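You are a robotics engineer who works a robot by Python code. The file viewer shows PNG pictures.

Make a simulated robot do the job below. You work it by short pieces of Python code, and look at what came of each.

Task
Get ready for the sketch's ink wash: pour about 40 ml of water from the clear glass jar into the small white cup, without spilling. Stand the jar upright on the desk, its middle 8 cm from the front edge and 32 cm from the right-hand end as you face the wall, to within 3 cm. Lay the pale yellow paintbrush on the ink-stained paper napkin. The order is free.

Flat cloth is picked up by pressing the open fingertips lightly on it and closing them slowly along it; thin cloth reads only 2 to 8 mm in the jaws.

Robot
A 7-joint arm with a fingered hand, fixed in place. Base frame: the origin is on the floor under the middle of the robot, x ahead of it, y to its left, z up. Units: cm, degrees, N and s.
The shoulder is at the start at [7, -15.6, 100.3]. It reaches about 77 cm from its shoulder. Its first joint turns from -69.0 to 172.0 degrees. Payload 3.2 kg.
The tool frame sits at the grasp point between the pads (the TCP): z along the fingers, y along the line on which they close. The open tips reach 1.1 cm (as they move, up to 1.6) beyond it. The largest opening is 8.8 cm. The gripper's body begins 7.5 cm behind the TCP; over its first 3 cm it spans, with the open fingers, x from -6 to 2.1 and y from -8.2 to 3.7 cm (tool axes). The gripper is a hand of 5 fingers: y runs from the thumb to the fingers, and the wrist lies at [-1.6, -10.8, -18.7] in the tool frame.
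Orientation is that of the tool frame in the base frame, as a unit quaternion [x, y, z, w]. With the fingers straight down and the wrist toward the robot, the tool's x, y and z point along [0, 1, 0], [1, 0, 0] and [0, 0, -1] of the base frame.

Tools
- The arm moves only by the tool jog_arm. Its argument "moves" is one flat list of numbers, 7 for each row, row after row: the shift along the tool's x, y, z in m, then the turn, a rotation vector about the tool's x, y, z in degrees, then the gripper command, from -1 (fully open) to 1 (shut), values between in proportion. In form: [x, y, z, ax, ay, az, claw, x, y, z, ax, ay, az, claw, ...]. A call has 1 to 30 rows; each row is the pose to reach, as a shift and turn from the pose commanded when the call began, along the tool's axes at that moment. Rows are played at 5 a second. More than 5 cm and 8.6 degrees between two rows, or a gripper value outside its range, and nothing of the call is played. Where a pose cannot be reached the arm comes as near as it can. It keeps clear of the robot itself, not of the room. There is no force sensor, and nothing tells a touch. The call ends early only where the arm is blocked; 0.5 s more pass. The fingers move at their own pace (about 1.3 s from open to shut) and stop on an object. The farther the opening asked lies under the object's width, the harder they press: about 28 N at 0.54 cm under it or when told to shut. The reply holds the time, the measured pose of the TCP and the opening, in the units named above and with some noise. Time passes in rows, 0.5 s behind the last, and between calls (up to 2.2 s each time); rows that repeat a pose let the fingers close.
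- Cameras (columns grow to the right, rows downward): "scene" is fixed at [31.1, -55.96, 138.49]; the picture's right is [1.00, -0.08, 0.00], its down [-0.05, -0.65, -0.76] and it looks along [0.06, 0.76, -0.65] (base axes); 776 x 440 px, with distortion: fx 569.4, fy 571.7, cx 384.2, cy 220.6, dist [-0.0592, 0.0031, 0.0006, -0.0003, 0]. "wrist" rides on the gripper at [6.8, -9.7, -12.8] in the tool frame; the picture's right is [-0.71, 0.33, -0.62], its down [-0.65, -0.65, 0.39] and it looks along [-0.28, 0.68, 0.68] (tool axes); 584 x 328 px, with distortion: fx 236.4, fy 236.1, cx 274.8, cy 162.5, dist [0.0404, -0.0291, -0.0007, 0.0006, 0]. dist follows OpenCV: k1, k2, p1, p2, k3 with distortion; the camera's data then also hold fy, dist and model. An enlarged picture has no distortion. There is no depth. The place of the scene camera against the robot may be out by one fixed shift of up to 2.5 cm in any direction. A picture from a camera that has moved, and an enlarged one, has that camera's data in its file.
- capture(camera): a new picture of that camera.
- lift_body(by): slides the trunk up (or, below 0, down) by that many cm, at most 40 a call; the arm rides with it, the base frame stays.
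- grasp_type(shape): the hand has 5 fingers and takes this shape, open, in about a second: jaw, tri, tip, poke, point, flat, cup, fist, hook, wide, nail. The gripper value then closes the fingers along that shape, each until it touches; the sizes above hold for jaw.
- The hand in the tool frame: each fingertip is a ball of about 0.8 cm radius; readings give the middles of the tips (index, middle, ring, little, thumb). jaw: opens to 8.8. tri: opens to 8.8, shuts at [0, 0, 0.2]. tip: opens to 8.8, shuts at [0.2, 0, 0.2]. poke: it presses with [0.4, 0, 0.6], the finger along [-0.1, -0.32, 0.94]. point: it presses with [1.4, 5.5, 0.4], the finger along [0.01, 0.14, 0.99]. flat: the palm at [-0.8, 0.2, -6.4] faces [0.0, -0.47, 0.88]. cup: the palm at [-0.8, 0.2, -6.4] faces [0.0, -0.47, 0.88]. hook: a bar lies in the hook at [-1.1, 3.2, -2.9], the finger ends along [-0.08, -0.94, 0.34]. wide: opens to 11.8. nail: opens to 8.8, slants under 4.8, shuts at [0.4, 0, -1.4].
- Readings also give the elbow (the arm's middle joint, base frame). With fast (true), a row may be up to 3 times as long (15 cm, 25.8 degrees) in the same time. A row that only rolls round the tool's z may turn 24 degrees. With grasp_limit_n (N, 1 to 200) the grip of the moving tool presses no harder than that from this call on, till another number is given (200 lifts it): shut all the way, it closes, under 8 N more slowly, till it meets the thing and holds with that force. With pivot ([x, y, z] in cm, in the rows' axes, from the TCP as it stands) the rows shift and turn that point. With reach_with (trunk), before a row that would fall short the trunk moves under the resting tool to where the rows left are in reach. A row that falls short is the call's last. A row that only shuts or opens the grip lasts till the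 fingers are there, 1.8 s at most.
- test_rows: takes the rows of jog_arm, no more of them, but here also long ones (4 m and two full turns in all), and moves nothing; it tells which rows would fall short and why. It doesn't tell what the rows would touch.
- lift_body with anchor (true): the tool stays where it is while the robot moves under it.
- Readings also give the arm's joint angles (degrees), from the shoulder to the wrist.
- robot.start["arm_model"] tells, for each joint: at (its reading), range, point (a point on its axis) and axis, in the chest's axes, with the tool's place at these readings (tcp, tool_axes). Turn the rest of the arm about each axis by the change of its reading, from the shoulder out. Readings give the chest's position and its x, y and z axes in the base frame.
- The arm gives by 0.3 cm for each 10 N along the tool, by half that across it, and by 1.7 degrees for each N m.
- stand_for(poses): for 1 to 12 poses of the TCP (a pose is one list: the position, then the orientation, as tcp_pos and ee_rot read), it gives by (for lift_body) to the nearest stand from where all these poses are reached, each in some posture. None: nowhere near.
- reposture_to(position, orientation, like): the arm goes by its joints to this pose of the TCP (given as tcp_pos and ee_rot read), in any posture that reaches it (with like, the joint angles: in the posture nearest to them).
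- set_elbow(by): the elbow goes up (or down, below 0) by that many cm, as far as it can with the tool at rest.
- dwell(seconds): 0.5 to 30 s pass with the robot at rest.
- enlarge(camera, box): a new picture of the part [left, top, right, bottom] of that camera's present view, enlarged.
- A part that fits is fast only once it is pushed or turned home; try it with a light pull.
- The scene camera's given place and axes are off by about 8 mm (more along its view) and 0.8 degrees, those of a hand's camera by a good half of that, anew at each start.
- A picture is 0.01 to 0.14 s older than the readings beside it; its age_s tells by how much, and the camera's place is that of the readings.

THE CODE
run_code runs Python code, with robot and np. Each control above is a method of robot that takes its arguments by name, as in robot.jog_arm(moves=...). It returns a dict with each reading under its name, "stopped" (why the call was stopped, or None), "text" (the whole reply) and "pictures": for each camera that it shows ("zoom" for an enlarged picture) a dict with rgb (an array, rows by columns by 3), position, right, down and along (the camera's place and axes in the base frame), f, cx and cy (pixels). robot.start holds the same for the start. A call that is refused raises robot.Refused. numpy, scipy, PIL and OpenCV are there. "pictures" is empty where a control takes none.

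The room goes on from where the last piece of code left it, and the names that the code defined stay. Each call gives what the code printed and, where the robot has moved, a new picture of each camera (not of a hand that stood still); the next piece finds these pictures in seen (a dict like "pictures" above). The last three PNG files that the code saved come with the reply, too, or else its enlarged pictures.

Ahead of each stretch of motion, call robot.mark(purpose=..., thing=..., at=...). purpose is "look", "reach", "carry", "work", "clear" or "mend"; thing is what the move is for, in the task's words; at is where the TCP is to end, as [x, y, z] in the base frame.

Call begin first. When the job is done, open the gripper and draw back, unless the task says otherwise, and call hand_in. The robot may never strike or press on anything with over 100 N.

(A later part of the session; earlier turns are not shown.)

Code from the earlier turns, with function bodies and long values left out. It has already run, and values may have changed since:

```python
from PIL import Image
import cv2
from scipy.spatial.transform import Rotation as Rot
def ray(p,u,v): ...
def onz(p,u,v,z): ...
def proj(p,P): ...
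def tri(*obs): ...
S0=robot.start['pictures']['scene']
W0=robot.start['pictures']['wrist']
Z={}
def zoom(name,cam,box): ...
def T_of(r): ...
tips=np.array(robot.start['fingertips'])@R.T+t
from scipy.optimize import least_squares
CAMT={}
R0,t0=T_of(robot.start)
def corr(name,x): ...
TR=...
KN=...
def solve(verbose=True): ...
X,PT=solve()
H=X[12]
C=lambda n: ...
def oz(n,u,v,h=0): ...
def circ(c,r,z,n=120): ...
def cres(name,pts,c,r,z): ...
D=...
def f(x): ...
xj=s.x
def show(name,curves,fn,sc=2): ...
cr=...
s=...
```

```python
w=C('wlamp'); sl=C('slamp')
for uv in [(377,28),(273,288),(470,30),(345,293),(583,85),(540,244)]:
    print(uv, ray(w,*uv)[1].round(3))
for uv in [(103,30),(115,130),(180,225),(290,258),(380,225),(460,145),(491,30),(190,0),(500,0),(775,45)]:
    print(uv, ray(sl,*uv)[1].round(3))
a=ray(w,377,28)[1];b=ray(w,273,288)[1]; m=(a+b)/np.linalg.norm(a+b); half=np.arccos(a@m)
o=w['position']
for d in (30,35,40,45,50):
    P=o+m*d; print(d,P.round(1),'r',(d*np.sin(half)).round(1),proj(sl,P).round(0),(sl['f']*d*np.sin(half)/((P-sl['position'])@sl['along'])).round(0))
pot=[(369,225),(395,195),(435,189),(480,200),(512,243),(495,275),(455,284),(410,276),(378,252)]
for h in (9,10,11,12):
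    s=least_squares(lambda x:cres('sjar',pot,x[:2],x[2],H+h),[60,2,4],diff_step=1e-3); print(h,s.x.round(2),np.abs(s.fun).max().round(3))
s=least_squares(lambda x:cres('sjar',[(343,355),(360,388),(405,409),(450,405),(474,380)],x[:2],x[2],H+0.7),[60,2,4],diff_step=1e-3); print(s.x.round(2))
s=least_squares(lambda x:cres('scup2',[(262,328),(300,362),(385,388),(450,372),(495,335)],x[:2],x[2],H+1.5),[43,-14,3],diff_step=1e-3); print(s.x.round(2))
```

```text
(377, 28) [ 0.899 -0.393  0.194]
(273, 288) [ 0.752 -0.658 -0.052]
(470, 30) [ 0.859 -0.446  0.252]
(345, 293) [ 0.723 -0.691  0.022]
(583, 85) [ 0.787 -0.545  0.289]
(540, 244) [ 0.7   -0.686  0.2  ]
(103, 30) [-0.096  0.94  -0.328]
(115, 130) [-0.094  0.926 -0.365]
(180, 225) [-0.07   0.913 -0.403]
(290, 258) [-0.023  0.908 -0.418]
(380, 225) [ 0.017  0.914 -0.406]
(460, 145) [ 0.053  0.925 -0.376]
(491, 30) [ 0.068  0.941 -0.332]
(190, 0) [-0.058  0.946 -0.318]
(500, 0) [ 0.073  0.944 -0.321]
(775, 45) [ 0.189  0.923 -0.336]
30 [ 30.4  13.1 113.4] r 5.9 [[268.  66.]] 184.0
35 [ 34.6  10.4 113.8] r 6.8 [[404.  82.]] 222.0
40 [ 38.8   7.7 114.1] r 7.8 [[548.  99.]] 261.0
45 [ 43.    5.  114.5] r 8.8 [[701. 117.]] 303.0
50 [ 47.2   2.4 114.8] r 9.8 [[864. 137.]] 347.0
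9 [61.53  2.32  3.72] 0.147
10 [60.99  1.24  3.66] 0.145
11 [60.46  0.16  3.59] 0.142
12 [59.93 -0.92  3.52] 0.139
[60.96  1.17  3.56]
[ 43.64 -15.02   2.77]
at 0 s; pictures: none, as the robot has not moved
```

```python
AM=robot.start['arm_model']
qa=np.array(AM['at']); QR=np.array(AM['range']); AP=np.array(AM['point']); AA=np.array(AM['axis']); AA/=np.linalg.norm(AA,axis=1)[:,None]
TA=np.array(AM['tool_axes']).T; U,_,Vt=np.linalg.svd(TA); TA=U@Vt
def rodr(a,t):
    K=np.array([[0,-a[2],a[1]],[a[2],0,-a[0]],[-a[1],a[0],0]]); return np.eye(3)+np.sin(t)*K+(1-np.cos(t))*K@K
def fk(q,cz=100.19,jac=False):
    R=np.eye(3); t=np.array([-0.08,-0.02,cz]); P=[];A=[]
    for i in range(7):
        P.append(R@AP[i]+t); A.append(R@AA[i])
        Ri=rodr(AA[i],np.radians(q[i]-qa[i])); t=R@(AP[i]-Ri@AP[i])+t; R=R@Ri
    p=R@np.array(AM['tcp'])+t; Rt=R@TA
    if jac:
        J=np.zeros((6,7))
        for i in range(7): J[:3,i]=np.cross(A[i],p-P[i]); J[3:,i]=A[i]
        return p,Rt,np.array(P),J
    return p,Rt,np.array(P)
def ik(p,R,q0,cz=100.19,it=60,qref=None,k=0.0):
    q=np.array(q0,float)
    for _ in range(it):
        pp,RR,P,J=fk(q,cz,True)
        e=np.r_[p-pp,20*Rot.from_matrix(R@RR.T).as_rotvec()]; J[3:]*=20
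        Ji=J.T@np.linalg.inv(J@J.T+0.5*np.eye(6)); dq=np.degrees(Ji@e)
        if qref is not None: dq+=k*(np.eye(7)-np.linalg.pinv(J)@J)@(qref-q)
        dq*=min(1,15/max(1e-9,np.abs(dq).max())); q=np.clip(q+dq,QR[:,0],QR[:,1])
        if np.abs(dq).max()<0.005: break
    pp,RR,P=fk(q,cz); return q,np.linalg.norm(np.r_[p-pp,20*Rot.from_matrix(R@RR.T).as_rotvec()])
def Rz(a): return Rot.from_euler('z',a,degrees=True).as_matrix()
RD=np.array([[0,1,0],[1,0,0],[0,0,-1.]]).T
def Rside(phi,pitch):
    z=np.array([np.cos(np.radians(pitch)),0,-np.sin(np.radians(pitch))]); y=np.array([0,-1.,0]); return Rz(phi)@np.stack([np.cross(y,z),y,z],1)
rng=np.random.default_rng(0)
def allik(p,R,cz=100.19,n=40):
    out=[]
    for _ in range(n):
        q,e=ik(np.array(p,float),R,rng.uniform(QR[:,0],QR[:,1]),cz)
        if e<0.05: out.append(q)
    out.sort(key=lambda q:(q[5]>0,fk(q,cz)[2][3][2])); return out
def rep(name,p,R,cz=100.19,n=40):
    print(name); L=allik(p,R,cz,n)
    for q in L[::max(1,len(L)//8)]: print('  ',q.round(0),'elb',fk(q,cz)[2][3].round(0),'margin',np.min(np.minimum(q-QR[:,0],QR[:,1]-q)).round(0))
rep('brush',[32.5,0,77.2],Rz(4)@RD)
rep('napkin',[47.5,32.5,77.4],Rz(45)@RD)
rep('jar',[62,16.7,80.8],Rside(40,20))
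rep('jarset',[37.6,11,80.8],Rside(45,20))
```

```text
brush
napkin
   [  71.  -23.  108.   51. -136.  -63.   27.] elb [28. -4. 94.] margin 0.0
jar
   [ 22. -22. 147.  76. 125. -47. 128.] elb [18. -5. 80.] margin 0.0
   [ 32. -10. 133.  76. 137. -57. 138.] elb [21. -9. 81.] margin 13.0
   [ 102.  -10.   47.   75. -151.  -65. -157.] elb [ 31.  -9. 103.] margin 13.0
   [ 113.  -23.   32.   75. -137.  -56. -144.] elb [ 28.  -5. 107.] margin 0.0
   [ 38.  -5. 125.  76. -36.  61. -36.] elb [ 23. -11.  82.] margin 18.0
   [ 41.  -3. 121.  76. -33.  63. -33.] elb [ 24. -12.  83.] margin 20.0
   [ 44.  -2. 117.  76. -30.  64. -30.] elb [ 25. -12.  83.] margin 21.0
   [ 48.   0. 112.  76. -26.  66. -27.] elb [ 26. -13.  84.] margin 23.0
   [ 65.   4.  92.  76.  -9.  70. -12.] elb [ 30. -14.  90.] margin 27.0
   [70.  4. 87. 76. -5. 71. -8.] elb [ 30. -14.  91.] margin 27.0
   [94. -4. 57. 76. 20. 68. 15.] elb [ 32. -11. 101.] margin 19.0
   [113. -23.  32.  75.  43.  57.  36.] elb [ 28.  -5. 107.] margin 0.0
   [113. -23.  32.  75.  43.  56.  36.] elb [ 28.  -5. 107.] margin 0.0
   [113. -23.  32.  75.  43.  56.  36.] elb [ 28.  -5. 107.] margin 0.0
jarset
   [  5.  21. 110. 132. 125. -79. 139.] elb [ 10. -22.  76.] margin 12.0
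   [  50.   25.   80.  132.  150. -103.  165.] elb [ 25. -24.  85.] margin 7.0
   [ 100.    3.   53.  132. -164. -109. -148.] elb [ 32. -15. 103.] margin 0.0
   [ 109.   -4.   51.  132. -154. -105. -139.] elb [ 31. -12. 107.] margin 10.0
   [ -2.  19. 114. 132. -58.  74. -44.] elb [  7. -21.  76.] margin 12.0
   [-16.  12. 121. 132. -64.  63. -51.] elb [  1. -18.  76.] margin 12.0
   [  2.  20. 111. 132. -56.  77. -42.] elb [  9. -22.  76.] margin 12.0
   [ 44.  26.  84. 132. -33. 101. -19.] elb [ 23. -24.  83.] margin 12.0
   [ 48.  25.  81. 132. -31. 102. -16.] elb [ 24. -24.  84.] margin 12.0
   [ 62.  22.  73. 132. -20. 107.  -5.] elb [ 28. -23.  88.] margin 8.0
   [132. -23.  49. 132.  45.  91.  61.] elb [ 25.  -4. 113.] margin 0.0
   [132. -23.  49. 132.  45.  91.  61.] elb [ 25.  -4. 113.] margin 0.0
at 0 s; pictures: none, as the robot has not moved
```

```python
def Q(R): return Rot.from_matrix(R).as_quat().round(5).tolist()
for cz in (100.19,106,112,118):
    print('== cz',cz)
    rep('brush',[32.5,0,77.2],Rz(4)@RD,cz,30)
    rep('napkin',[47.5,32.5,77.4],Rz(35)@RD,cz,30)
print(robot.stand_for(poses=[[32.5,0,77.2]+Q(Rz(4)@RD)])['text'])
print(robot.stand_for(poses=[[32.5,0,77.2]+Q(Rz(4)@RD),[47.5,32.5,77.4]+Q(Rz(35)@RD)])['text'])
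```

```text
== cz 100.19
brush
napkin
== cz 106
brush
napkin
== cz 112
brush
   [-12.  30. 135. 138. 164. -83.  48.] elb [  4. -26.  90.] margin 0.0
   [ -32.    6.  147.  138.  -28.   73. -156.] elb [ -4. -17.  90.] margin 0.0
   [  -6.   35.  130.  138.  -13.   84. -126.] elb [  7. -28.  90.] margin 6.0
   [   8.   42.  120.  138.   -7.   86. -115.] elb [ 11. -31.  92.] margin 6.0
   [ 98.  29.  44. 138.  25.  75. -55.] elb [ 30. -26. 113.] margin 6.0
   [106.  21.  39. 138.  29.  71. -47.] elb [ 30. -23. 117.] margin 6.0
   [112.  14.  35. 138.  31.  67. -39.] elb [ 31. -20. 119.] margin 6.0
   [135. -23.  30. 138.  35.  46.  -2.] elb [ 24.  -5. 126.] margin 0.0
   [135. -23.  30. 138.  35.  46.  -2.] elb [ 24.  -5. 126.] margin 0.0
   [135. -23.  30. 138.  35.  46.  -2.] elb [ 24.  -5. 126.] margin 0.0
   [135. -23.  30. 138.  35.  46.  -2.] elb [ 24.  -5. 126.] margin 0.0
napkin
== cz 118
brush
   [-17.  28. 137. 128. 160. -70.  49.] elb [  2. -25.  96.] margin 4.0
   [169. 147. -49. 128. 162. -73.  56.] elb [  5. -27.  96.] margin 0.0
   [ 102.    6.   30.  128. -156.  -66.  148.] elb [ 32. -17. 121.] margin 8.0
   [ -27.   17.  145.  128.  -25.   66. -143.] elb [ -2. -21.  95.] margin 2.0
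   [ 169.  147.  -49.  128.  -18.   73. -124.] elb [  5. -27.  96.] margin 0.0
   [  17.   45.  106.  128.   -8.   77. -103.] elb [ 13. -31. 100.] margin 16.0
   [  22.   46.  101.  128.   -7.   78. -100.] elb [ 15. -32. 100.] margin 16.0
   [112. -15.  24. 128.  29.  57. -12.] elb [ 30.  -8. 125.] margin 8.0
   [116. -23.  22. 128.  30.  54.  -4.] elb [ 28.  -5. 125.] margin 0.0
   [116. -23.  22. 128.  30.  54.  -4.] elb [ 28.  -5. 125.] margin 0.0
   [116. -23.  22. 128.  30.  54.  -4.] elb [ 28.  -5. 125.] margin 0.0
napkin
by: 10.0
by: None
at 0 s; pictures: scene, wrist
```

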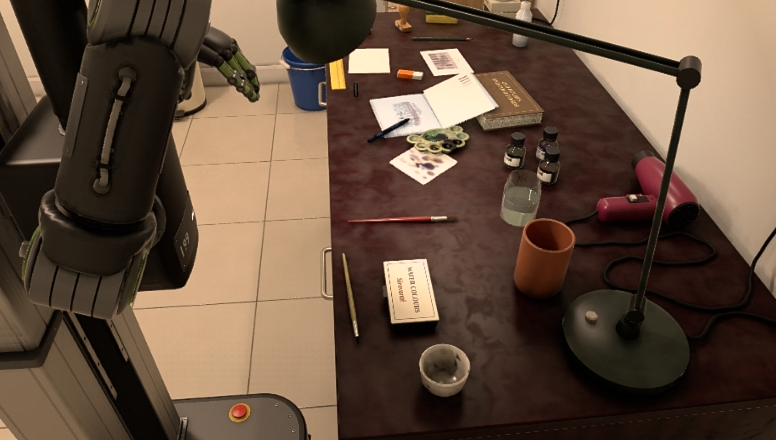

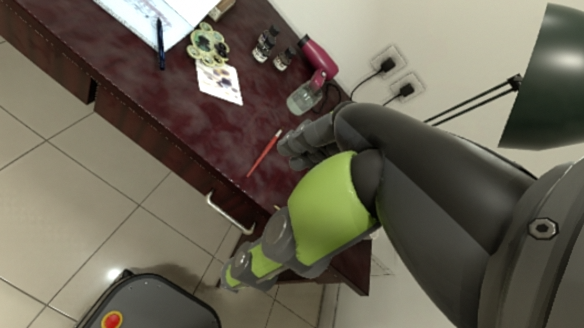

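```python
def Ry(a): return Rot.from_euler('y',a,degrees=True).as_matrix()
def Rx(a): return Rot.from_euler('x',a,degrees=True).as_matrix()
# analytic shoulder/elbow family
SH=np.array([6.95,-15.60,0.02]); WT=np.array([-1.6,-10.8,-18.7])
p_,R_,P_=fk(qa); WT=R_.T@(P_[5]-p_); print('WT',WT)
q4s=np.linspace(2,144,143); ds=[]
for a in q4s:
    q=qa.copy(); q[3]=a; P=fk(q)[2]; ds.append(np.linalg.norm(P[5]-P[1]))
print([(int(a),round(d,1)) for a,d in zip(q4s[::10],ds[::10])],ds[-1])
def margin(q): return np.min(np.minimum(q-QR[:,0],QR[:,1]-q))
def best(p,R,cz,seeds=None,w=None):
    p=np.array(p,float); out=None
    mid=QR.mean(1); half=(QR[:,1]-QR[:,0])/2
    for q0 in (seeds or [[60,10,90,80,20,70,-60],[20,35,110,125,-10,80,-100]]):
        def r(q):
            pp,RR,P=fk(q,cz); m=np.minimum(q-QR[:,0],QR[:,1]-q)
            return np.r_[(p-pp)*10,200*Rot.from_matrix(R@RR.T).as_rotvec(),0.02*np.maximum(0,25-m)]
        s=least_squares(r,np.clip(q0,QR[:,0]+.1,QR[:,1]-.1),bounds=(QR[:,0],QR[:,1]),max_nfev=60)
        e=np.linalg.norm(s.fun[:6])/10
        if out is None or s.cost<out[2]: out=(s.x,e,s.cost)
        if e<0.02: break
    return out[0],out[1]
for cz in (100.19,105,110):
  for lean in (-15,0,15):
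    q,e=best([32.6,-0.5,77.3],Rz(4)@RD@Ry(lean),cz); print('brush cz',cz,'lean',lean,round(e,2),margin(q).round(0))
    print('     ',[(yaw,round(e,1),int(margin(q))) for yaw in (30,45,60,75,90) for q,e in [best([47.8,32.3,77.4],Rz(yaw)@RD@Ry(lean),cz)]])
```

```text
WT [ -1.61870647 -10.77869103 -18.67509863]
[(2, np.float64(55.2)), (12, np.float64(55.4)), (22, np.float64(55.2)), (32, np.float64(54.5)), (42, np.float64(53.5)), (52, np.float64(52.0)), (62, np.float64(50.2)), (72, np.float64(48.0)), (82, np.float64(45.4)), (92, np.float64(42.5)), (102, np.float64(39.3)), (112, np.float64(35.8)), (122, np.float64(32.0)), (132, np.float64(28.0)), (142, np.float64(23.8))] 22.9572900310617
brush cz 100.19 lean -15 0.0 1.0
      [(30, np.float64(2.6), 0), (45, np.float64(1.0), 0), (60, np.float64(0.0), 0), (75, np.float64(1.1), 0), (90, np.float64(4.2), 0)]
brush cz 100.19 lean 0 2.11 0.0
      [(30, np.float64(0.3), 0), (45, np.float64(0.0), 2), (60, np.float64(0.0), 0), (75, np.float64(3.5), 0), (90, np.float64(1.5), 0)]
brush cz 100.19 lean 15 3.89 0.0
      [(30, np.float64(0.0), 8), (45, np.float64(0.0), 7), (60, np.float64(1.6), 0), (75, np.float64(5.6), 0), (90, np.float64(3.7), 0)]
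brush cz 105 lean -15 0.0 4.0
      [(30, np.float64(2.8), 0), (45, np.float64(1.2), 0), (60, np.float64(0.0), 0), (75, np.float64(0.9), 0), (90, np.float64(3.8), 0)]
brush cz 105 lean 0 1.05 0.0
      [(30, np.float64(0.5), 0), (45, np.float64(0.0), 0), (60, np.float64(0.1), 0), (75, np.float64(3.5), 0), (90, np.float64(1.8), 0)]
brush cz 105 lean 15 2.61 0.0
      [(30, np.float64(0.0), 7), (45, np.float64(0.0), 5), (60, np.float64(2.0), 0), (75, np.float64(2.1), 0), (90, np.float64(4.2), 0)]
brush cz 110 lean -15 0.0 10.0
      [(30, np.float64(3.3), 0), (45, np.float64(1.7), 0), (60, np.float64(0.6), 0), (75, np.float64(1.1), 0), (90, np.float64(3.7), 0)]
brush cz 110 lean 0 0.0 3.0
      [(30, np.float64(1.1), 0), (45, np.float64(0.4), 0), (60, np.float64(0.6), 0), (75, np.float64(3.7), 0), (90, np.float64(2.5), 0)]
brush cz 110 lean 15 0.0 0.0
      [(30, np.float64(0.0), 4), (45, np.float64(0.0), 1), (60, np.float64(2.6), 0), (75, np.float64(2.9), 0), (90, np.float64(4.9), 0)]
at 0 s; pictures: none, as the robot has not moved
```

```python
JP=dict(rin=2.81,rneck=2.46,zb=0.45,z1=6.6,z2=7.5,h=8.35)
def jarvol(theta,JP=JP,n=300):
    zs=np.linspace(JP['zb'],JP['h'],n); r=np.interp(zs,[JP['zb'],JP['zb']+0.3,JP['z1'],JP['z2'],JP['h']],[JP['rin']-0.2,JP['rin'],JP['rin'],JP['rneck'],JP['rneck']])
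    th=np.radians(theta); x0=JP['rneck']-(JP['h']-zs)/np.tan(th)
    c=np.clip(x0/r,-1,1); A=r*r*(np.arccos(c)-c*np.sqrt(1-c*c)); return np.trapezoid(A,zs)
V0=np.pi*2.81**2*(4.85-0.45); print('V0',V0)
print([(t,round(jarvol(t),1)) for t in range(48,84,2)])
CUP=np.array([43.6,-15.15,H+4.45])
def pourpose(psi,alpha,theta,pitch=20,lip=None,hg=5.2,fw=0.4):
    Rg=Rside(psi,pitch); b=np.radians(psi+alpha); d=np.array([np.cos(b),np.sin(b),0]); ax=np.cross([0,0,1],d)
    Rt=rodr(ax,np.radians(theta))
    f=np.array([np.cos(np.radians(psi)),np.sin(np.radians(psi)),0])
    lip_rel=d*2.6+np.array([0,0,8.35-hg])-f*fw
    if lip is None: lip=CUP-d*1.0+np.array([0,0,np.interp(theta,[0,30,55,72],[9,6,2.8,1.8])])
    return lip-Rt@lip_rel,Rt@Rg
for cz in (100.19,110):
  for psi,alpha in [(0,0),(0,30),(0,60),(20,30),(20,45),(30,60),(45,30),(45,45),(45,60),(60,60),(-20,30)]:
    s='';sd=None
    for th in (25,50,75):
        p,R=pourpose(psi,alpha,th); q,e=best(p,R,cz,seeds=[sd if sd is not None else [10,35,110,125,-40,70,-50],[20,35,110,125,-10,80,-100]]); sd=q
        s+=f' | e{e:.1f} m{margin(q):.0f} W{fk(q,cz)[2][5].round(0)}'
    print(cz,psi,alpha,s,q.round(0))
```

```text
V0 109.1478509088456
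[(48, np.float64(125.7)), (50, np.float64(120.8)), (52, np.float64(115.5)), (54, np.float64(109.6)), (56, np.float64(103.2)), (58, np.float64(96.2)), (60, np.float64(89.0)), (62, np.float64(81.8)), (64, np.float64(74.7)), (66, np.float64(67.7)), (68, np.float64(60.8)), (70, np.float64(54.2)), (72, np.float64(47.8)), (74, np.float64(41.7)), (76, np.float64(35.8)), (78, np.float64(30.2)), (80, np.float64(24.9)), (82, np.float64(19.9))]
100.19 0 0  | e1.0 m0 W[26. -3. 97.] | e0.0 m8 W[ 31.  -4. 100.] | e0.0 m25 W[ 39.  -4. 102.] [143.  26.  38. 117. 113.  90. -31.]
100.19 0 30  | e1.1 m0 W[26. -4. 93.] | e0.0 m5 W[28. -3. 94.] | e0.0 m17 W[32. -1. 94.] [145.   4.  33. 127.  97.  89. -24.]
100.19 0 60  | e0.2 m0 W[25. -7. 89.] | e0.0 m5 W[25. -6. 86.] | e0.0 m9 W[26. -5. 84.] [  -1.   38.  137.  135.  -72.  103. -101.]
100.19 20 30  | e5.0 m0 W[27. -8. 91.] | e2.5 m0 W[27. -7. 94.] | e0.0 m3 W[28. -5. 94.] [149.  15.  28. 141.  72.  86. -27.]
100.19 20 45  | e4.2 m0 W[ 26. -10.  88.] | e2.5 m0 W[26. -9. 89.] | e0.5 m0 W[25. -7. 89.] [144.  -2.  21. 144.  59.  89.  -6.]
100.19 30 60  | e3.0 m0 W[ 25. -18.  86.] | e1.4 m0 W[ 24. -16.  85.] | e0.3 m0 W[ 23. -15.  84.] [130.  -6.   1. 144.  24. 107.  13.]
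100.19 45 30  | e3.9 m0 W[ 26. -25.  92.] | e4.5 m0 W[ 29. -19.  95.] | e2.9 m0 W[ 29. -11.  94.] [142.  50.  25. 144.  33.  86. -57.]
100.19 45 45  | e2.6 m0 W[ 25. -24.  90.] | e3.1 m0 W[ 25. -21.  88.] | e3.0 m0 W[ 25. -16.  87.] [164. 102. -20. 144. -33.  72. -81.]
100.19 45 60  | e1.0 m0 W[ 25. -23.  88.] | e0.2 m0 W[ 24. -22.  86.] | e0.0 m1 W[ 24. -20.  84.] [119. 108.  20. 143. -59.  53. -61.]
100.19 60 60  | e0.0 m6 W[ 27. -27.  89.] | e0.0 m8 W[ 26. -26.  86.] | e0.0 m8 W[ 26. -25.  84.] [ 35. 101. 104. 136. -71.  48. -31.]
100.19 -20 30  | e0.0 m1 W[29.  1. 93.] | e0.0 m20 W[33.  1. 94.] | e0.0 m19 W[38.  2. 94.] [139.  -3.  32. 111. 116.  96. -23.]
110 0 0  | e0.0 m5 W[25. -4. 97.] | e0.0 m10 W[ 31.  -4. 100.] | e0.0 m22 W[ 39.  -4. 102.] [116.  33.  47. 114.  93.  93. -20.]
110 0 30  | e0.0 m6 W[24. -5. 93.] | e0.0 m0 W[28. -3. 94.] | e0.0 m0 W[32. -1. 94.] [  -2.    8.  147.  119.  -67.  114. -109.]
110 0 60  | e0.0 m11 W[25. -7. 89.] | e0.0 m12 W[25. -6. 86.] | e0.0 m13 W[26. -5. 84.] [ -4.  36. 132. 118. -74. 102. -83.]
110 20 30  | e0.1 m0 W[ 22. -12.  93.] | e0.0 m4 W[25. -9. 94.] | e0.0 m2 W[28. -5. 94.] [  6.  40. 135. 132. -36. 113. -97.]
110 20 45  | e0.0 m3 W[ 22. -13.  91.] | e0.0 m8 W[ 23. -11.  90.] | e0.0 m13 W[25. -8. 89.] [  4.  52. 127. 131. -48. 101. -85.]
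110 30 60  | e0.0 m8 W[ 23. -17.  89.] | e0.0 m14 W[ 23. -16.  86.] | e0.0 m18 W[ 23. -15.  84.] [ 33.  71.  89. 126. -57.  90. -56.]
110 45 30  | e0.0 m2 W[ 23. -22.  93.] | e0.0 m1 W[ 24. -18.  94.] | e0.0 m3 W[ 25. -13.  94.] [ 83.  74.  57. 141.  -8.  90. -68.]
110 45 45  | e0.0 m7 W[ 23. -22.  91.] | e0.0 m7 W[ 23. -20.  90.] | e0.0 m8 W[ 23. -16.  89.] [ 66.  80.  62. 136. -39.  80. -61.]
110 45 60  | e0.0 m12 W[ 24. -23.  89.] | e0.0 m17 W[ 24. -22.  86.] | e0.0 m19 W[ 24. -20.  84.] [ 50.  80.  72. 125. -66.  74. -43.]
110 60 60  | e0.0 m20 W[ 27. -27.  89.] | e0.0 m23 W[ 26. -26.  86.] | e0.0 m25 W[ 26. -25.  84.] [ 18.  84. 108. 119. -83.  55. -28.]
110 -20 30  | e0.0 m0 W[29.  1. 93.] | e0.8 m0 W[32.  2. 94.] | e4.1 m0 W[33.  3. 93.] [  -4.   -5.  147.  110.  -83.  115. -101.]
at 0 s; pictures: none, as the robot has not moved
```

```python
for cz in (111,113):
  for lx in (0,-3,-6):
    q,e=best([32.55,0.3,75.6],Rz(4)@RD@Rx(-lx),cz); print('brush',cz,lx,round(e,2),margin(q).round(0),q.round(0),fk(q,cz)[2][5].round(1))
  for lx in (0,5,10,15):
    print('  nap lx',lx,[(yaw,float(round(e,1)),int(margin(q))) for yaw in (30,40,50,60,75,90) for q,e in [best([47.8,32.3,75.9],Rz(yaw)@RD@Rx(-lx),cz)]],fk(q,cz)[2][5].round(1))
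  for phi in (20,30,40,50):
    q,e=best([62.4,17,80.9],Rside(phi,22),cz); q2,e2=best([37.9,11.3,80.9],Rside(phi,22),cz)
    print('  jar',phi,round(e,2),q.round(0),fk(q,cz)[2][3].round(0),'set',round(e2,2),q2.round(0),fk(q2,cz)[2][3].round(0))
```

```text
brush 111 0 0.0 8.0 [ 69.  44.  67. 136.  14.  83. -77.] [21.9 -2.1 94.3]
brush 111 -3 0.0 8.0 [ 69.  45.  69. 136.  19.  82. -80.] [22.9 -2.  94.8]
brush 111 -6 0.0 9.0 [ 70.  45.  70. 135.  24.  81. -81.] [23.9 -1.9 95.3]
  nap lx 0 [(30, 1.4, 0), (40, 0.9, 0), (50, 0.8, 0), (60, 1.0, 0), (75, 3.9, 0), (90, 3.0, 0)] [23.9 -1.9 95.3]
  nap lx 5 [(30, 0.7, 0), (40, 0.0, 0), (50, 0.0, 1), (60, 0.2, 0), (75, 3.4, 0), (90, 2.4, 0)] [23.9 -1.9 95.3]
  nap lx 10 [(30, 0.0, 0), (40, 0.0, 4), (50, 0.0, 6), (60, 0.0, 4), (75, 0.1, 0), (90, 1.9, 0)] [23.9 -1.9 95.3]
  nap lx 15 [(30, 0.0, 3), (40, 0.0, 7), (50, 0.0, 9), (60, 0.0, 8), (75, 0.0, 3), (90, 1.5, 0)] [23.9 -1.9 95.3]
  jar 20 1.24 [ 55. -23.  90.  31. -16.  71.   2.] [25. -3. 99.] set 0.0 [  8.   3. 102.  97. -65.  99. -17.] [ 11. -14.  86.]
  jar 30 0.0 [ 54. -16.  90.  40. -19.  66.  -0.] [26. -6. 98.] set 0.0 [  8.  12. 102. 105. -63.  90. -19.] [ 11. -18.  86.]
  jar 40 0.0 [ 55.  -5.  90.  54. -21.  60.  -3.] [ 27. -11.  97.] set 0.0 [ 24.  22.  89. 112. -49.  90. -14.] [ 17. -22.  89.]
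  jar 50 0.0 [ 54.   3.  92.  61. -23.  49.  -7.] [ 27. -14.  96.] set 0.0 [ 42.  28.  74. 118. -39.  87.  -5.] [ 22. -25.  93.]
brush 113 0 0.0 11.0 [ 66.  43.  66. 133.  11.  81. -77.] [21.9 -2.1 94.3]
brush 113 -3 0.0 11.0 [ 66.  44.  68. 133.  16.  80. -79.] [22.9 -2.  94.8]
brush 113 -6 0.0 12.0 [ 67.  44.  69. 132.  20.  79. -81.] [23.9 -1.9 95.3]
  nap lx 0 [(30, 1.8, 0), (40, 1.3, 0), (50, 1.2, 0), (60, 1.4, 0), (75, 4.1, 0), (90, 3.4, 0)] [23.9 -1.9 95.3]
  nap lx 5 [(30, 1.0, 0), (40, 0.4, 0), (50, 0.2, 0), (60, 0.6, 0), (75, 1.3, 0), (90, 2.8, 0)] [23.9 -1.9 95.3]
  nap lx 10 [(30, 0.3, 0), (40, 0.0, 2), (50, 0.0, 3), (60, 0.0, 1), (75, 0.6, 0), (90, 2.4, 0)] [23.9 -1.9 95.3]
  nap lx 15 [(30, 0.0, 1), (40, 0.0, 5), (50, 0.0, 7), (60, 0.0, 4), (75, 0.0, 0), (90, 2.0, 0)] [23.9 -1.9 95.3]
  jar 20 1.82 [ 53. -23.  90.  29. -18.  68.   4.] [ 24.  -3. 100.] set 0.0 [  7.   3. 102.  93. -65.  97. -13.] [ 11. -14.  88.]
  jar 30 0.0 [ 52. -20.  90.  30. -23.  62.   3.] [25. -4. 99.] set 0.0 [ 11.  12.  98. 102. -60.  91. -14.] [ 12. -18.  89.]
  jar 40 0.0 [ 53.  -8.  90.  48. -24.  57.  -0.] [ 26. -10.  98.] set 0.0 [ 26.  21.  86. 108. -48.  90.  -9.] [ 17. -22.  91.]
  jar 50 0.0 [ 53.   0.  90.  56. -26.  47.  -2.] [ 27. -13.  98.] set 0.0 [ 42.  27.  73. 114. -40.  86.  -2.] [ 22. -24.  95.]
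at 0 s; pictures: none, as the robot has not moved
```

```python
def segd(p,a,b):
    t=np.clip((p-a)@(b-a)/((b-a)@(b-a)),0,1); return np.linalg.norm(p-a-t*(b-a))
LAMP=[(np.array([30.8,11,115.]),7.0),(np.array([31,7,119.5]),6.0)]+[(np.array([65.8,-9.2,115.3])*(1-s)+np.array([32,5,123.])*s,2.0) for s in np.linspace(0,1,12)]+[(np.array([69.5,-11.4,80])*(1-s)+np.array([65.8,-9.2,115.3])*s,2.0) for s in np.linspace(0,1,10)]
def caps(q,cz):
    p,R,P=fk(q,cz); T=lambda v:p+R@np.array(v,float)
    return [(P[1],P[3],6.5),(P[3],P[5],5.5),(P[5],T([-1.8,-1,-8]),5.0),(T([-1.8,1,-7]),T([-1.8,4.5,-2]),4.0),(T([6.8,-9.7,-12.8]),T([3,-9,-15]),3.5)]
def lampclear(q,cz):
    return min(segd(c,a,b)-r-rr for a,b,r in caps(q,cz) for c,rr in LAMP)
CZ=111.0
qs,e=ik(np.array([14.7,22.79,98.7]),RD,qa,CZ); print('anchored',qs.round(0),e,fk(qs,CZ)[2][3].round(0))
Rb=Rz(4)@RD@Rx(3)
hov=np.array([32.8,2.5,85.5])
for qq in allik(hov,Rb,CZ,40):
    if qq[5]>0: print(qq.round(0),fk(qq,CZ)[2][3].round(0),margin(qq).round(0),round(lampclear(qq,CZ),1))
print(lampclear(np.array(robot.start['joint angles']),100.19))
```

```text
anchored [154. -23. 100. 107. 113.  81. -49.] 0.18853739802299507 [ 16.  -3. 131.]
[  25.   31.  121.  143.    9.  109. -116.] [ 18. -26.  91.] 1.0 4.3
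[  25.   31.  121.  143.    9.  109. -116.] [ 18. -27.  91.] 1.0 4.3
[ 80.  41.  81. 143.  40.  92. -81.] [ 27. -30. 107.] 1.0 4.3
[ 88.  40.  76. 143.  43.  89. -77.] [ 28. -29. 109.] 1.0 4.3
[125.  24.  52. 143.  57.  66. -58.] [ 27. -24. 123.] 1.0 4.3
[155.  -4.  42. 143.  65.  35. -36.] [ 19. -12. 132.] 1.0 3.7
[158.  -8.  42. 143.  65.  31. -33.] [ 18. -10. 133.] 1.0 3.5
7.381707685070033
at 0 s; pictures: none, as the robot has not moved
```

```python
hov=np.array([33.0,4.0,82.5])
L=[qq for qq in allik(hov,Rb,CZ,60) if qq[5]>0]
for qq in L: print(qq.round(0),fk(qq,CZ)[2][3].round(0),margin(qq).round(0),round(lampclear(qq,CZ),1))
qh,e=ik(hov,Rb,[80,38,72,137,30,88,-75],CZ); print(qh.round(0),e)
for s in np.linspace(0,1,11):
    q=qs+(qh-qs)*s; p,R,P=fk(q,CZ); print(round(s,1),p.round(1),'W',P[5].round(0),'E',P[3].round(0),round(lampclear(q,CZ),1))
```

```text
[   4.   19.  129.  138.  -12.  103. -134.] [ 10. -21.  87.] 6.0 5.3
[ -21.   -6.  138.  138.  -34.   91. -161.] [ -0. -11.  87.] 6.0 5.3
[  13.   25.  123.  138.   -4.  104. -124.] [ 14. -24.  88.] 6.0 5.3
[  17.   27.  121.  138.   -0.  104. -121.] [ 15. -25.  89.] 6.0 5.3
[  18.   27.  120.  138.    0.  104. -120.] [ 15. -25.  89.] 6.0 5.3
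[  18.   28.  120.  138.    1.  104. -119.] [ 16. -25.  90.] 6.0 5.3
[  37.   35.  107.  138.   14.  102. -104.] [ 21. -28.  94.] 6.0 5.3
[ 67.  37.  85. 138.  30.  95. -85.] [ 27. -28. 102.] 6.0 5.3
[ 88.  34.  70. 138.  39.  86. -73.] [ 29. -27. 109.] 6.0 5.3
[111.  23.  55. 138.  50.  72. -58.] [ 30. -23. 118.] 6.0 5.3
[139.  -2.  43. 138.  59.  47. -37.] [ 25. -13. 128.] 6.0 3.5
[142.  -6.  42. 138.  59.  43. -34.] [ 24. -11. 129.] 6.0 3.0
[146. -10.  42. 138.  60.  39. -30.] [ 22. -10. 130.] 6.0 2.6
[150. -14.  42. 138.  59.  35. -27.] [ 21.  -8. 130.] 6.0 2.4
[158. -23.  42. 138.  57.  26. -15.] [ 17.  -4. 131.] 0.0 2.4
[158. -23.  42. 138.  57.  26. -15.] [ 17.  -4. 131.] 0.0 2.4
[158. -23.  42. 138.  57.  26. -15.] [ 17.  -4. 131.] 0.0 2.4
[158. -23.  42. 138.  57.  26. -15.] [ 17.  -4. 131.] 0.0 2.4
[158. -23.  42. 138.  57.  26. -15.] [ 17.  -4. 131.] 0.0 2.4
[ 81.  36.  75. 138.  36.  89. -77.] 1.3958836674878653e-06
0.0 [14.8 22.8 98.8] W [  4.  21. 118.] E [ 16.  -3. 131.] 8.6
0.1 [ 18.1  22.8 100.5] W [  7.  20. 119.] E [ 19.  -6. 130.] 5.9
0.2 [ 21.7  22.2 101.3] W [ 11.  18. 120.] E [ 22.  -8. 129.] 2.6
0.3 [ 25.2  21.1 101.1] W [ 14.  17. 119.] E [ 25. -10. 127.] -0.4
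0.4 [ 28.4  19.5 100.1] W [ 17.  15. 118.] E [ 27. -13. 125.] -2.9
0.5 [31.2 17.5 98.3] W [ 20.  13. 116.] E [ 29. -16. 122.] -4.7
0.6 [33.3 15.2 95.8] W [ 22.  11. 114.] E [ 30. -18. 119.] -5.1
0.7 [34.6 12.6 92.7] W [ 24.   8. 111.] E [ 31. -21. 116.] -4.0
0.8 [35.   9.8 89.4] W [ 24.   6. 108.] E [ 31. -23. 113.] -1.8
0.9 [34.4  6.9 85.9] W [ 24.   4. 105.] E [ 30. -26. 110.] 1.6
1.0 [33.   4.  82.5] W [ 23.   2. 102.] E [ 28. -28. 107.] 5.3
at 0 s; pictures: none, as the robot has not moved
```

```python
def st(r,full=False):
    global LAST
    LAST=r
    print({k:r[k] for k in ('t','tcp_pos','ee_rot','width','joint angles','elbow','stopped')}, 'chest',r['chest position'][2])
    if full: print(r['fingertips'])
    return r
robot.mark(purpose='reach',thing='pale yellow paintbrush',at=[32.6,0.3,77.0])
r=st(robot.grasp_type(shape='nail'),True)
r=st(robot.lift_body(by=10.8,anchor=True),True); print(r['text'])
```

```text
{'t': 0.9, 'tcp_pos': [14.69, 22.79, 98.71], 'ee_rot': [0.707, 0.707, 0.0, 0.0], 'width': 8.81, 'joint angles': [154.1, -15.6, 107.7, 98.1, 117.3, 95.2, -60.9], 'elbow': [16.41, -6.33, 121.44], 'stopped': None} chest 100.19
[[0.12, 4.96, -0.09], [-0.93, -0.06, -3.79], [-2.86, -0.56, -4.5], [-4.22, -0.63, -4.74], [0.06, -5.27, 0.23]]
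{'t': 1.7, 'tcp_pos': [14.74, 22.87, 98.58], 'ee_rot': [0.707, 0.707, 0.0, 0.0], 'width': 8.38, 'joint angles': [153.8, -16.1, 107.1, 99.2, 116.8, 94.2, -59.8], 'elbow': [16.53, -6.31, 122.31], 'stopped': None} chest 101.13
[[0.17, 4.74, -0.11], [-1.01, -0.12, -4.09], [-2.92, -0.52, -4.67], [-4.16, -0.68, -5.26], [0.06, -5.27, 0.23]]
t: 1.7
tcp_pos: [14.74, 22.87, 98.58]
ee_rot: [0.707, 0.707, 0.0, 0.0]
width: 8.38
shape: nail
fingertips: [[0.17, 4.74, -0.11], [-1.01, -0.12, -4.09], [-2.92, -0.52, -4.67], [-4.16, -0.68, -5.26], [0.06, -5.27, 0.23]]
joint angles: [153.8, -16.1, 107.1, 99.2, 116.8, 94.2, -59.8]
elbow: [16.53, -6.31, 122.31]
out of reach, approached as far as the arm can: row 1
trunk travel left (down, up): [-63.7, 20.3]
chest position: [0.01, 0.03, 101.13]
chest axes: [[1.0, 0.0, 0.0002], [0.0, 1.0, -0.0002], [-0.0002, 0.0002, 1.0]]
at 2 s; pictures: scene, wrist
```

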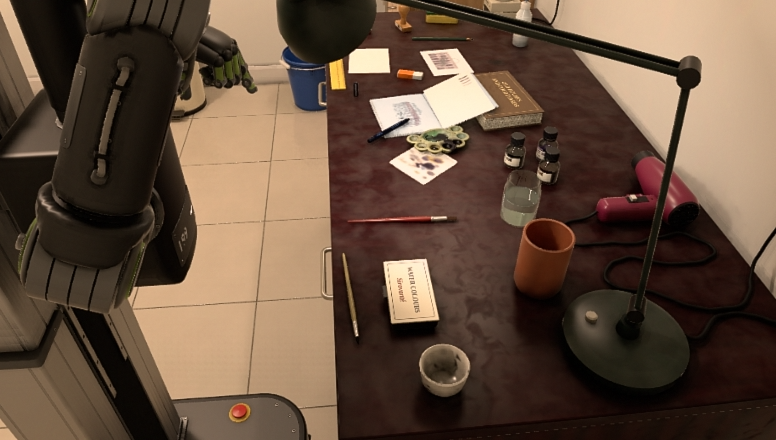

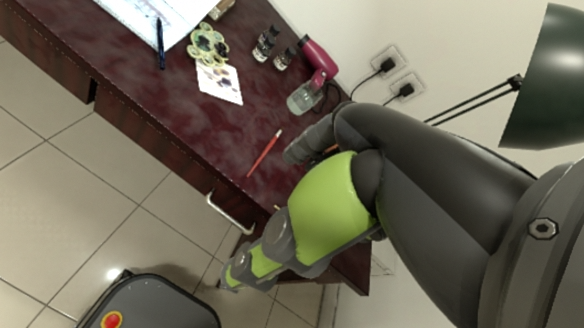

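```python
from scipy.spatial.transform import Slerp
from scipy.interpolate import PchipInterpolator
def cur():
    R,t=T_of(LAST); return t,R
def mkrows(poses,base=None):
    t,R=base or cur(); rows=[]
    for p,Rr,g in poses:
        rows+=list(R.T@(np.array(p)-t)/100)+list(np.degrees(Rot.from_matrix(R.T@Rr).as_rotvec()))+[float(g)]
    return [float(v) for v in rows]
def path(wps,g0,step=3.0,astep=6.0,base=None,ease=True,n=None):
    """smooth path from the present pose through wps [(p,R,g)]"""
    t,R=base or cur(); W=[(t,R,g0)]+[(np.array(p,float),Rr,g) for p,Rr,g in wps]
    L=[0]
    for a,b in zip(W[:-1],W[1:]):
        L.append(L[-1]+max(np.linalg.norm(b[0]-a[0])/step,np.degrees(Rot.from_matrix(a[1].T@b[1]).magnitude())/astep,0.3))
    L=np.array(L); N=n or int(np.ceil(L[-1]*(1.15 if ease else 1)))
    u=np.arange(1,N+1)/N
    if ease: u=0.55*u+0.45*(3*u*u-2*u**3)
    s=np.clip(u*L[-1],0,L[-1])
    P=PchipInterpolator(L,np.array([w[0] for w in W]))(s); Rs=Slerp(L,Rot.from_matrix([w[1] for w in W]))(s).as_matrix(); G=np.interp(s,L,[w[2] for w in W])
    return list(zip(P,Rs,G))
ps=path([([24,16,88],Rz(2)@RD,-0.6),([31,8,82.5],Rb,-0.2),([32.6,0.3,77.5],Rb,0.3)],-1)
for i,p in enumerate(ps): print(i+1,p[0].round(1))
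print(robot.test_rows(moves=mkrows(ps))['text'])
```

```text
1 [15.7 22.4 97.3]
2 [16.8 21.7 95.9]
3 [18.2 20.8 94.2]
4 [19.7 19.6 92.4]
5 [21.3 18.3 90.7]
6 [23.  16.9 88.9]
7 [24.8 15.3 87.3]
8 [26.9 13.4 85.9]
9 [28.8 11.4 84.6]
10 [30.4  9.3 83.3]
11 [31.3  7.3 82. ]
12 [31.9  5.3 80.7]
13 [32.3  3.4 79.5]
14 [32.5  1.7 78.4]
15 [32.6  0.3 77.5]
would fall short: row 14, 15 (row 14: joint 4 at its end (1 is at the shoulder); short by 1.9 cm and 0.0 degrees; the last pose is in reach with the trunk moved by 5.0 cm; with reach_with the robot looks for a place from which the rows are in reach)
fingertips at the last pose, as now bent (base frame): [[37.4, 0.6, 77.4], [32.9, -0.8, 81.6], [32.6, -2.7, 82.2], [32.6, -4.0, 82.8], [27.4, -0.2, 77.6]]
at 2 s; pictures: scene, wrist
```

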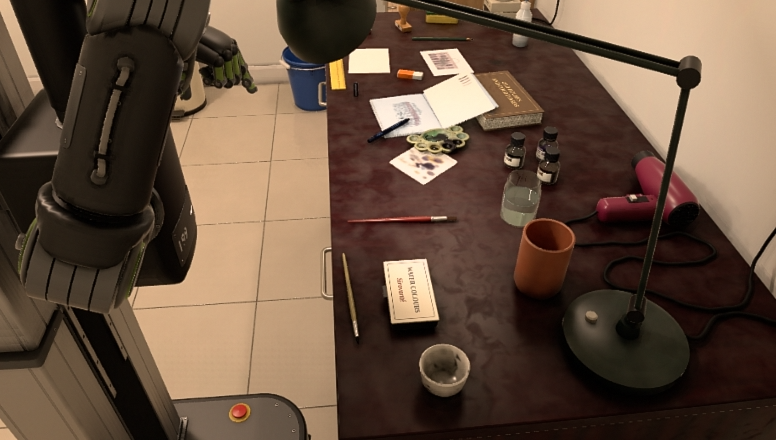

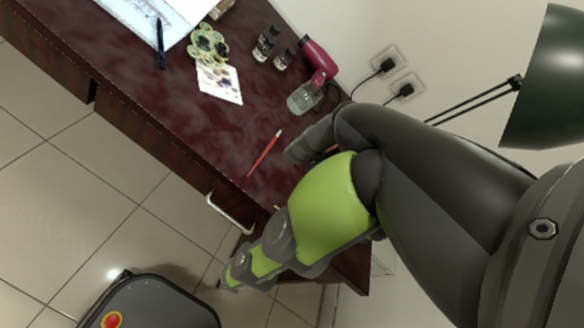

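```python
z=zoom('sbody','scene',[0,0,330,300]); CAMT['sbody']=('s',)
q=np.array(LAST['joint angles']); p,R,P=fk(q,LAST['chest position'][2]); print(p,LAST['tcp_pos'])
print(proj(C('sbody'),P).round(0))
```

```text
sbody {'position': array([ 31.1 , -55.96, 138.49]), 'right': array([ 0.9965, -0.084 ,  0.    ]), 'down': array([-0.0545, -0.6465, -0.7609]), 'along': array([ 0.064 ,  0.7583, -0.6488]), 'f': 813.5, 'cx': 589.3, 'cy': 326.3, 'age_s': 0.088, 'rgb': (443, 776, 3)}
[14.80189305 22.73970669 98.56219574] [14.74, 22.87, 98.58]
[[181. 322.]
 [151. 385.]
 [178. 286.]
 [245.   7.]
 [229. -40.]
 [189. -38.]
 [242.  12.]]
at 2 s; pictures: sbody.png
```

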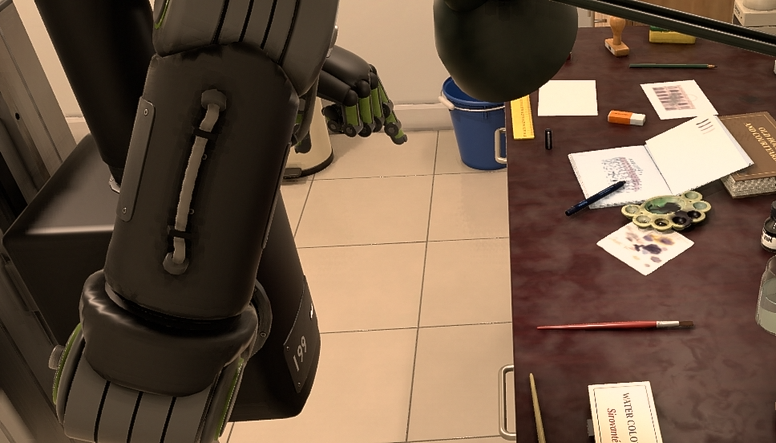

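```python
def caps(q,cz):
    p,R,P=fk(q,cz); T=lambda v:p+R@np.array(v,float)
    return [(P[1],P[3],5.5),(P[3],P[5],5.0),(P[5],T([-1.8,-1,-8]),5.0),(T([-1.8,1,-7]),T([-1.8,4.5,-2]),4.0),(T([6.8,-9.7,-12.8]),T([3,-9,-15]),3.5)]
def sim(ps,q=None,cz=None,verbose=True,worst=False):
    q=np.array(LAST['joint angles']) if q is None else q; cz=cz or LAST['chest position'][2]
    for i,(p,R,g) in enumerate(ps):
        q,e=ik(p,R,q,cz); s=''
        if worst:
            L=[(lampclear(a,cz),fk(a,cz)[2][3]) for a in allik(p,R,cz,14)]
            if L: m=min(L,key=lambda a:a[0]); s=f'worst {m[0]:.1f} at {m[1].round(0)}'
        if verbose: print(i+1,p.round(1),q.round(0),f'e{e:.1f}','E',fk(q,cz)[2][3].round(0),f'lamp {lampclear(q,cz):.1f}',s)
    return q
ps=path([([23,17,87.5],Rz(2)@RD,-0.6),([31.8,7,81.5],Rb,-0.1)],-1)
sim(ps,worst=True)
print(robot.test_rows(moves=mkrows(ps))['text'])
```

```text
1 [15.6 22.4 97.1] [153. -16. 105. 102. 116.  92. -59.] e0.0 E [ 17.  -6. 122.] lamp 7.3 worst 4.8 at [ 20.  -5. 120.]
2 [16.7 21.8 95.4] [151. -14. 103. 106. 114.  89. -58.] e0.0 E [ 18.  -7. 122.] lamp 6.7 worst 9.1 at [ 11.  -8. 125.]
3 [18.  20.9 93.4] [149. -13.  99. 110. 112.  86. -56.] e0.0 E [ 19.  -7. 122.] lamp 6.1 worst 9.0 at [ 11.  -8. 125.]
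4 [19.5 19.8 91.3] [148. -11.  96. 115. 109.  82. -55.] e0.0 E [ 19.  -8. 121.] lamp 5.5 worst 3.3 at [ 23.  -7. 118.]
5 [21.2 18.5 89.4] [146.  -9.  92. 119. 106.  79. -54.] e0.0 E [ 20.  -9. 121.] lamp 5.0 worst 2.1 at [ 28.  -8. 113.]
6 [22.9 17.1 87.6] [145.  -7.  87. 123. 102.  75. -54.] e0.0 E [ 21. -10. 121.] lamp 4.4 worst 2.6 at [ 28. -10. 114.]
7 [24.6 15.5 86.1] [144.  -4.  83. 127.  98.  72. -54.] e0.0 E [ 22. -11. 121.] lamp 4.0 worst 3.8 at [ 31. -12. 106.]
8 [26.4 13.7 84.7] [143.  -0.  78. 130.  95.  69. -54.] e0.0 E [ 22. -13. 121.] lamp 3.8 worst 5.4 at [ 32. -14. 100.]
9 [28.  11.8 83.5] [142.   4.  73. 133.  91.  66. -55.] e0.0 E [ 23. -14. 120.] lamp 3.9 worst 4.2 at [ 29. -17. 113.]
10 [29.5 10.  82.6] [141.   7.  68. 135.  87.  63. -57.] e0.0 E [ 23. -16. 120.] lamp 4.3 worst 4.5 at [ 17. -13. 124.]
11 [30.8  8.3 81.9] [141.  11.  64. 137.  84.  61. -59.] e0.0 E [ 23. -18. 120.] lamp 4.8 worst 4.8 at [ 23. -17. 121.]
12 [31.8  7.  81.5] [141.  14.  61. 138.  82.  59. -60.] e0.0 E [ 24. -19. 120.] lamp 5.3 worst 5.4 at [ 24. -20. 119.]
every row is in reach
fingertips at the last pose, as now bent (base frame): [[36.6, 7.3, 81.4], [32.1, 5.9, 85.6], [31.8, 4.0, 86.2], [31.8, 2.7, 86.8], [26.6, 6.5, 81.6]]
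at 2 s; pictures: scene, wrist
```

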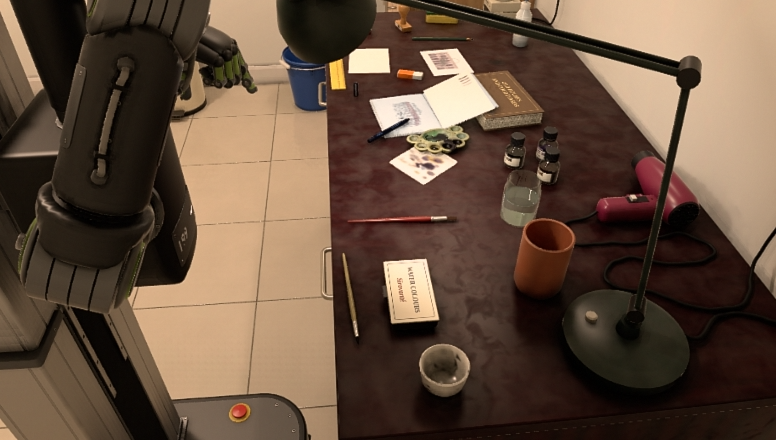

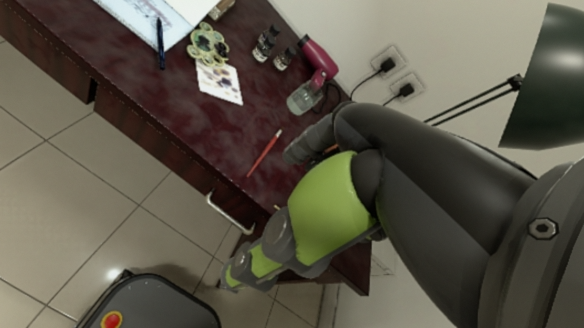

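```python
def go(ps,**kw):
    global CMD
    r=robot.jog_arm(moves=mkrows(ps),**kw); st(r); CMD=ps[-1]
    extra=[l for l in r['text'].split('\n') if not any(l.startswith(k) for k in ('t:','tcp_pos','ee_rot','width','shape','fingertips','joint','elbow','trunk','chest'))]
    if extra: print(extra)
    return r
ps=path([([23,17,87.5],Rz(2)@RD,-0.3),([31.8,7,81.5],Rb,0.5)],-1)
r=go(ps); print(r['fingertips'])
```

```text
{'t': 5.1, 'tcp_pos': [31.98, 6.95, 81.53], 'ee_rot': [0.682, 0.731, -0.018, -0.017], 'width': 2.39, 'joint angles': [121.7, 22.0, 70.3, 138.3, 71.9, 76.3, -64.5], 'elbow': [27.83, -22.08, 112.93], 'stopped': None} chest 101.19
[[0.43, 1.96, -1.3], [-1.03, -0.04, -3.97], [-2.86, -0.36, -4.64], [-4.26, -0.71, -5.28], [0.17, -2.12, -1.25]]
at 5 s; pictures: scene, wrist
```

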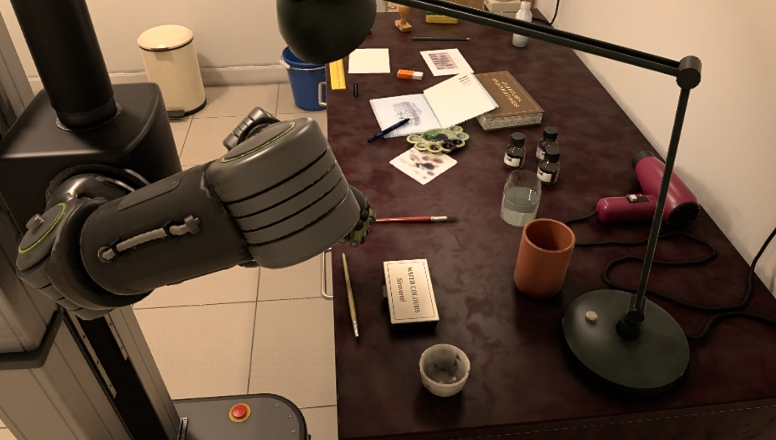

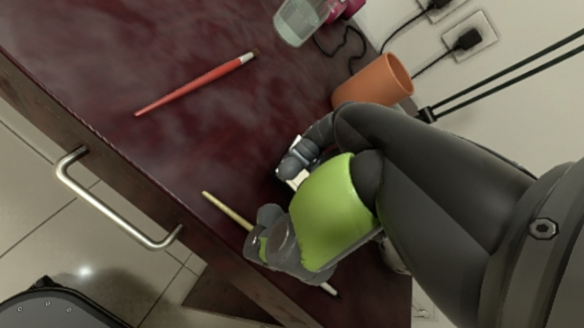

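```python
def wz(name,box):
    z=zoom(name,'wrist',box); R,t=T_of(LAST); CAMT[name]=('w',R,t); return z
def sz(name,box):
    z=zoom(name,'scene',box); CAMT[name]=('s',); return z
def keep(name):
    Z[name]=seen['wrist']; R,t=T_of(LAST); CAMT[name]=('w',R,t)
keep('W1')
wz('w1a',[110,0,370,140]); wz('w1b',[170,150,420,328]); wz('w1c',[300,20,480,140])
```

```text
w1a {'position': array([22.35, 13.01, 94.71]), 'right': array([ 0.4093, -0.683 ,  0.6049]), 'down': array([-0.6295, -0.6914, -0.3546]), 'along': array([ 0.6604, -0.2357, -0.7129]), 'f': 536.3, 'cx': 369.5, 'cy': 370.9, 'age_s': 0.039, 'rgb': (327, 584, 3)}
w1b {'position': array([22.35, 13.01, 94.71]), 'right': array([ 0.4093, -0.683 ,  0.6049]), 'down': array([-0.6295, -0.6914, -0.3546]), 'along': array([ 0.6604, -0.2357, -0.7129]), 'f': 438.7, 'cx': 255.5, 'cy': 23.1, 'age_s': 0.039, 'rgb': (327, 584, 3)}
w1c {'position': array([22.35, 13.01, 94.71]), 'right': array([ 0.4093, -0.683 ,  0.6049]), 'down': array([-0.6295, -0.6914, -0.3546]), 'along': array([ 0.6604, -0.2357, -0.7129]), 'f': 651.1, 'cx': -21.5, 'cy': 388.1, 'age_s': 0.039, 'rgb': (327, 584, 3)}
at 5 s; pictures: w1a.png, w1b.png, w1c.png
```

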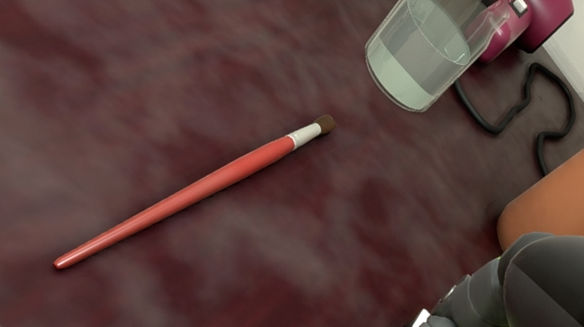

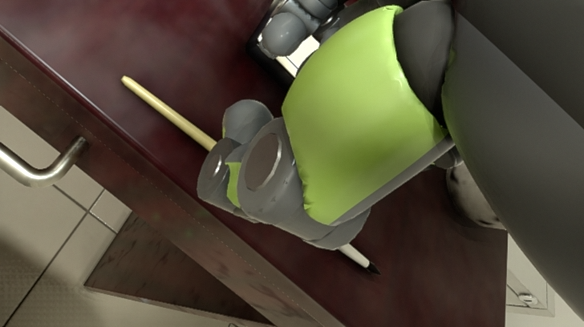

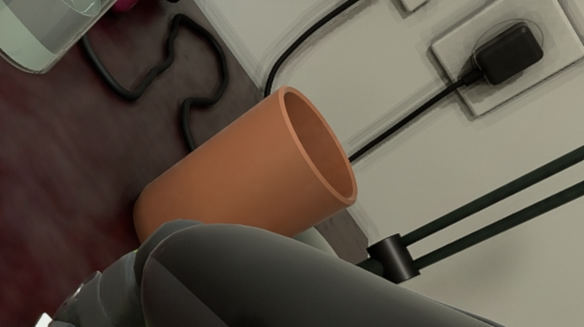

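```python
TR['redtail'][2].append(('w1a',55,265))
TR['ytail']=(0.25,0.15,[('sbr',315,38),('wbr',268,175),('w1b',123,78)])
TR['ytip']=(0.35,0.2,[('sbr',379,441),('w1b',381,274)])
TR['yfer']=(0.4,0.2,[('sbr',375,404),('w1b',368,265)])
TR['redfer']=(0.55,0.2,[('snap',428,385),('w1a',292,141)])
TR['redfer2']=(0.5,0.2,[('snap',483,384),('w1a',317,128),('wbr',277,50)])
X,PT=solve(); H=X[12]
w=C('w1b'); print([oz('w1b',*p,0.45) for p in [(215,146),(343,248)]])
print([oz('sbr',*p,0.45) for p in [(343,210),(352,270),(362,338)]])
print('edge',oz('w1b',0,26),oz('w1b',130,135),oz('w1b',350,325),oz('w1b',507,240),oz('w1b',506,320),oz('scup',184,10),oz('scup',197,430))
s=C('sbr'); print('diam',19/s['f']*np.linalg.norm(oz('sbr',352,270)-s['position']))
```

```text
scene [ 1.02 -0.35  0.26  0.24 -0.06 -0.32] wrist [-0.37  0.22  0.21  0.2  -0.16  0.08] desk 75.64 0.21 cost 10.303739864544056 93 maxres 1.810944496460934
napA [47.06 27.63 75.73] [0.24 0.23 0.23]
napB [41.4  35.48 75.67] [0.23 0.24 0.22]
napC [54.64 34.31 75.77] [0.28 0.27 0.23]
redtail [32.64 18.17 75.88] [0.15 0.17 0.22]
ytail [31.57 10.26 75.88] [0.15 0.15 0.22]
pen [37.82 41.89 76.57] [0.24 0.26 0.25]
pentip [47.26 50.03 76.62] [0.3  0.33 0.28]
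corner [ 29.99 -21.61  75.59] [0.23 0.29 0.26]
lampel [ 65.66  -9.12 115.14] [0.42 0.31 0.2 ]
ytip [32.91 -8.02 76.01] [0.18 0.22 0.21]
yfer [32.77 -6.75 76.13] [0.18 0.21 0.21]
redfer [46.88 17.03 76.27] [0.24 0.18 0.23]
redfer2 [49.55 16.91 76.17] [0.24 0.18 0.22]
[array([31.97,  4.82, 76.09]), array([32.48, -4.71, 76.09])]
[array([32.25,  1.57, 76.09]), array([32.42, -1.11, 76.09]), array([32.61, -3.98, 76.09])]
edge [29.9  15.36 75.64] [29.91  8.4  75.64] [29.71 -7.04 75.64] [ 42.85 -21.24  75.64] [ 37.05 -21.47  75.64] [29.75 12.96 75.64] [ 29.79 -16.87  75.64]
diam 0.6340737072577705
at 5 s; pictures: none, as the robot has not moved
```

```python
r=st(robot.lift_body(by=9.6,anchor=True),True); print(r['text'])
```

```text
{'t': 7.2, 'tcp_pos': [32.03, 6.9, 81.48], 'ee_rot': [0.683, 0.73, -0.02, -0.017], 'width': 2.22, 'joint angles': [111.0, 12.3, 55.9, 133.6, 52.8, 72.6, -52.5], 'elbow': [30.63, -18.31, 118.05], 'stopped': None} chest 110.76
[[0.43, 1.96, -1.3], [-1.03, -0.04, -3.97], [-2.86, -0.36, -4.64], [-4.24, -0.74, -5.27], [0.23, -1.97, -1.24]]
t: 7.2
tcp_pos: [32.03, 6.9, 81.48]
ee_rot: [0.683, 0.73, -0.02, -0.017]
width: 2.22
shape: nail
fingertips: [[0.43, 1.96, -1.3], [-1.03, -0.04, -3.97], [-2.86, -0.36, -4.64], [-4.24, -0.74, -5.27], [0.23, -1.97, -1.24]]
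joint angles: [111.0, 12.3, 55.9, 133.6, 52.8, 72.6, -52.5]
elbow: [30.63, -18.31, 118.05]
trunk travel left (down, up): [-73.3, 10.7]
chest position: [0.1, -0.05, 110.76]
chest axes: [[1.0, 0.0, -0.0005], [0.0, 1.0, 0.0005], [0.0005, -0.0005, 1.0]]
at 7 s; pictures: scene, wrist
```

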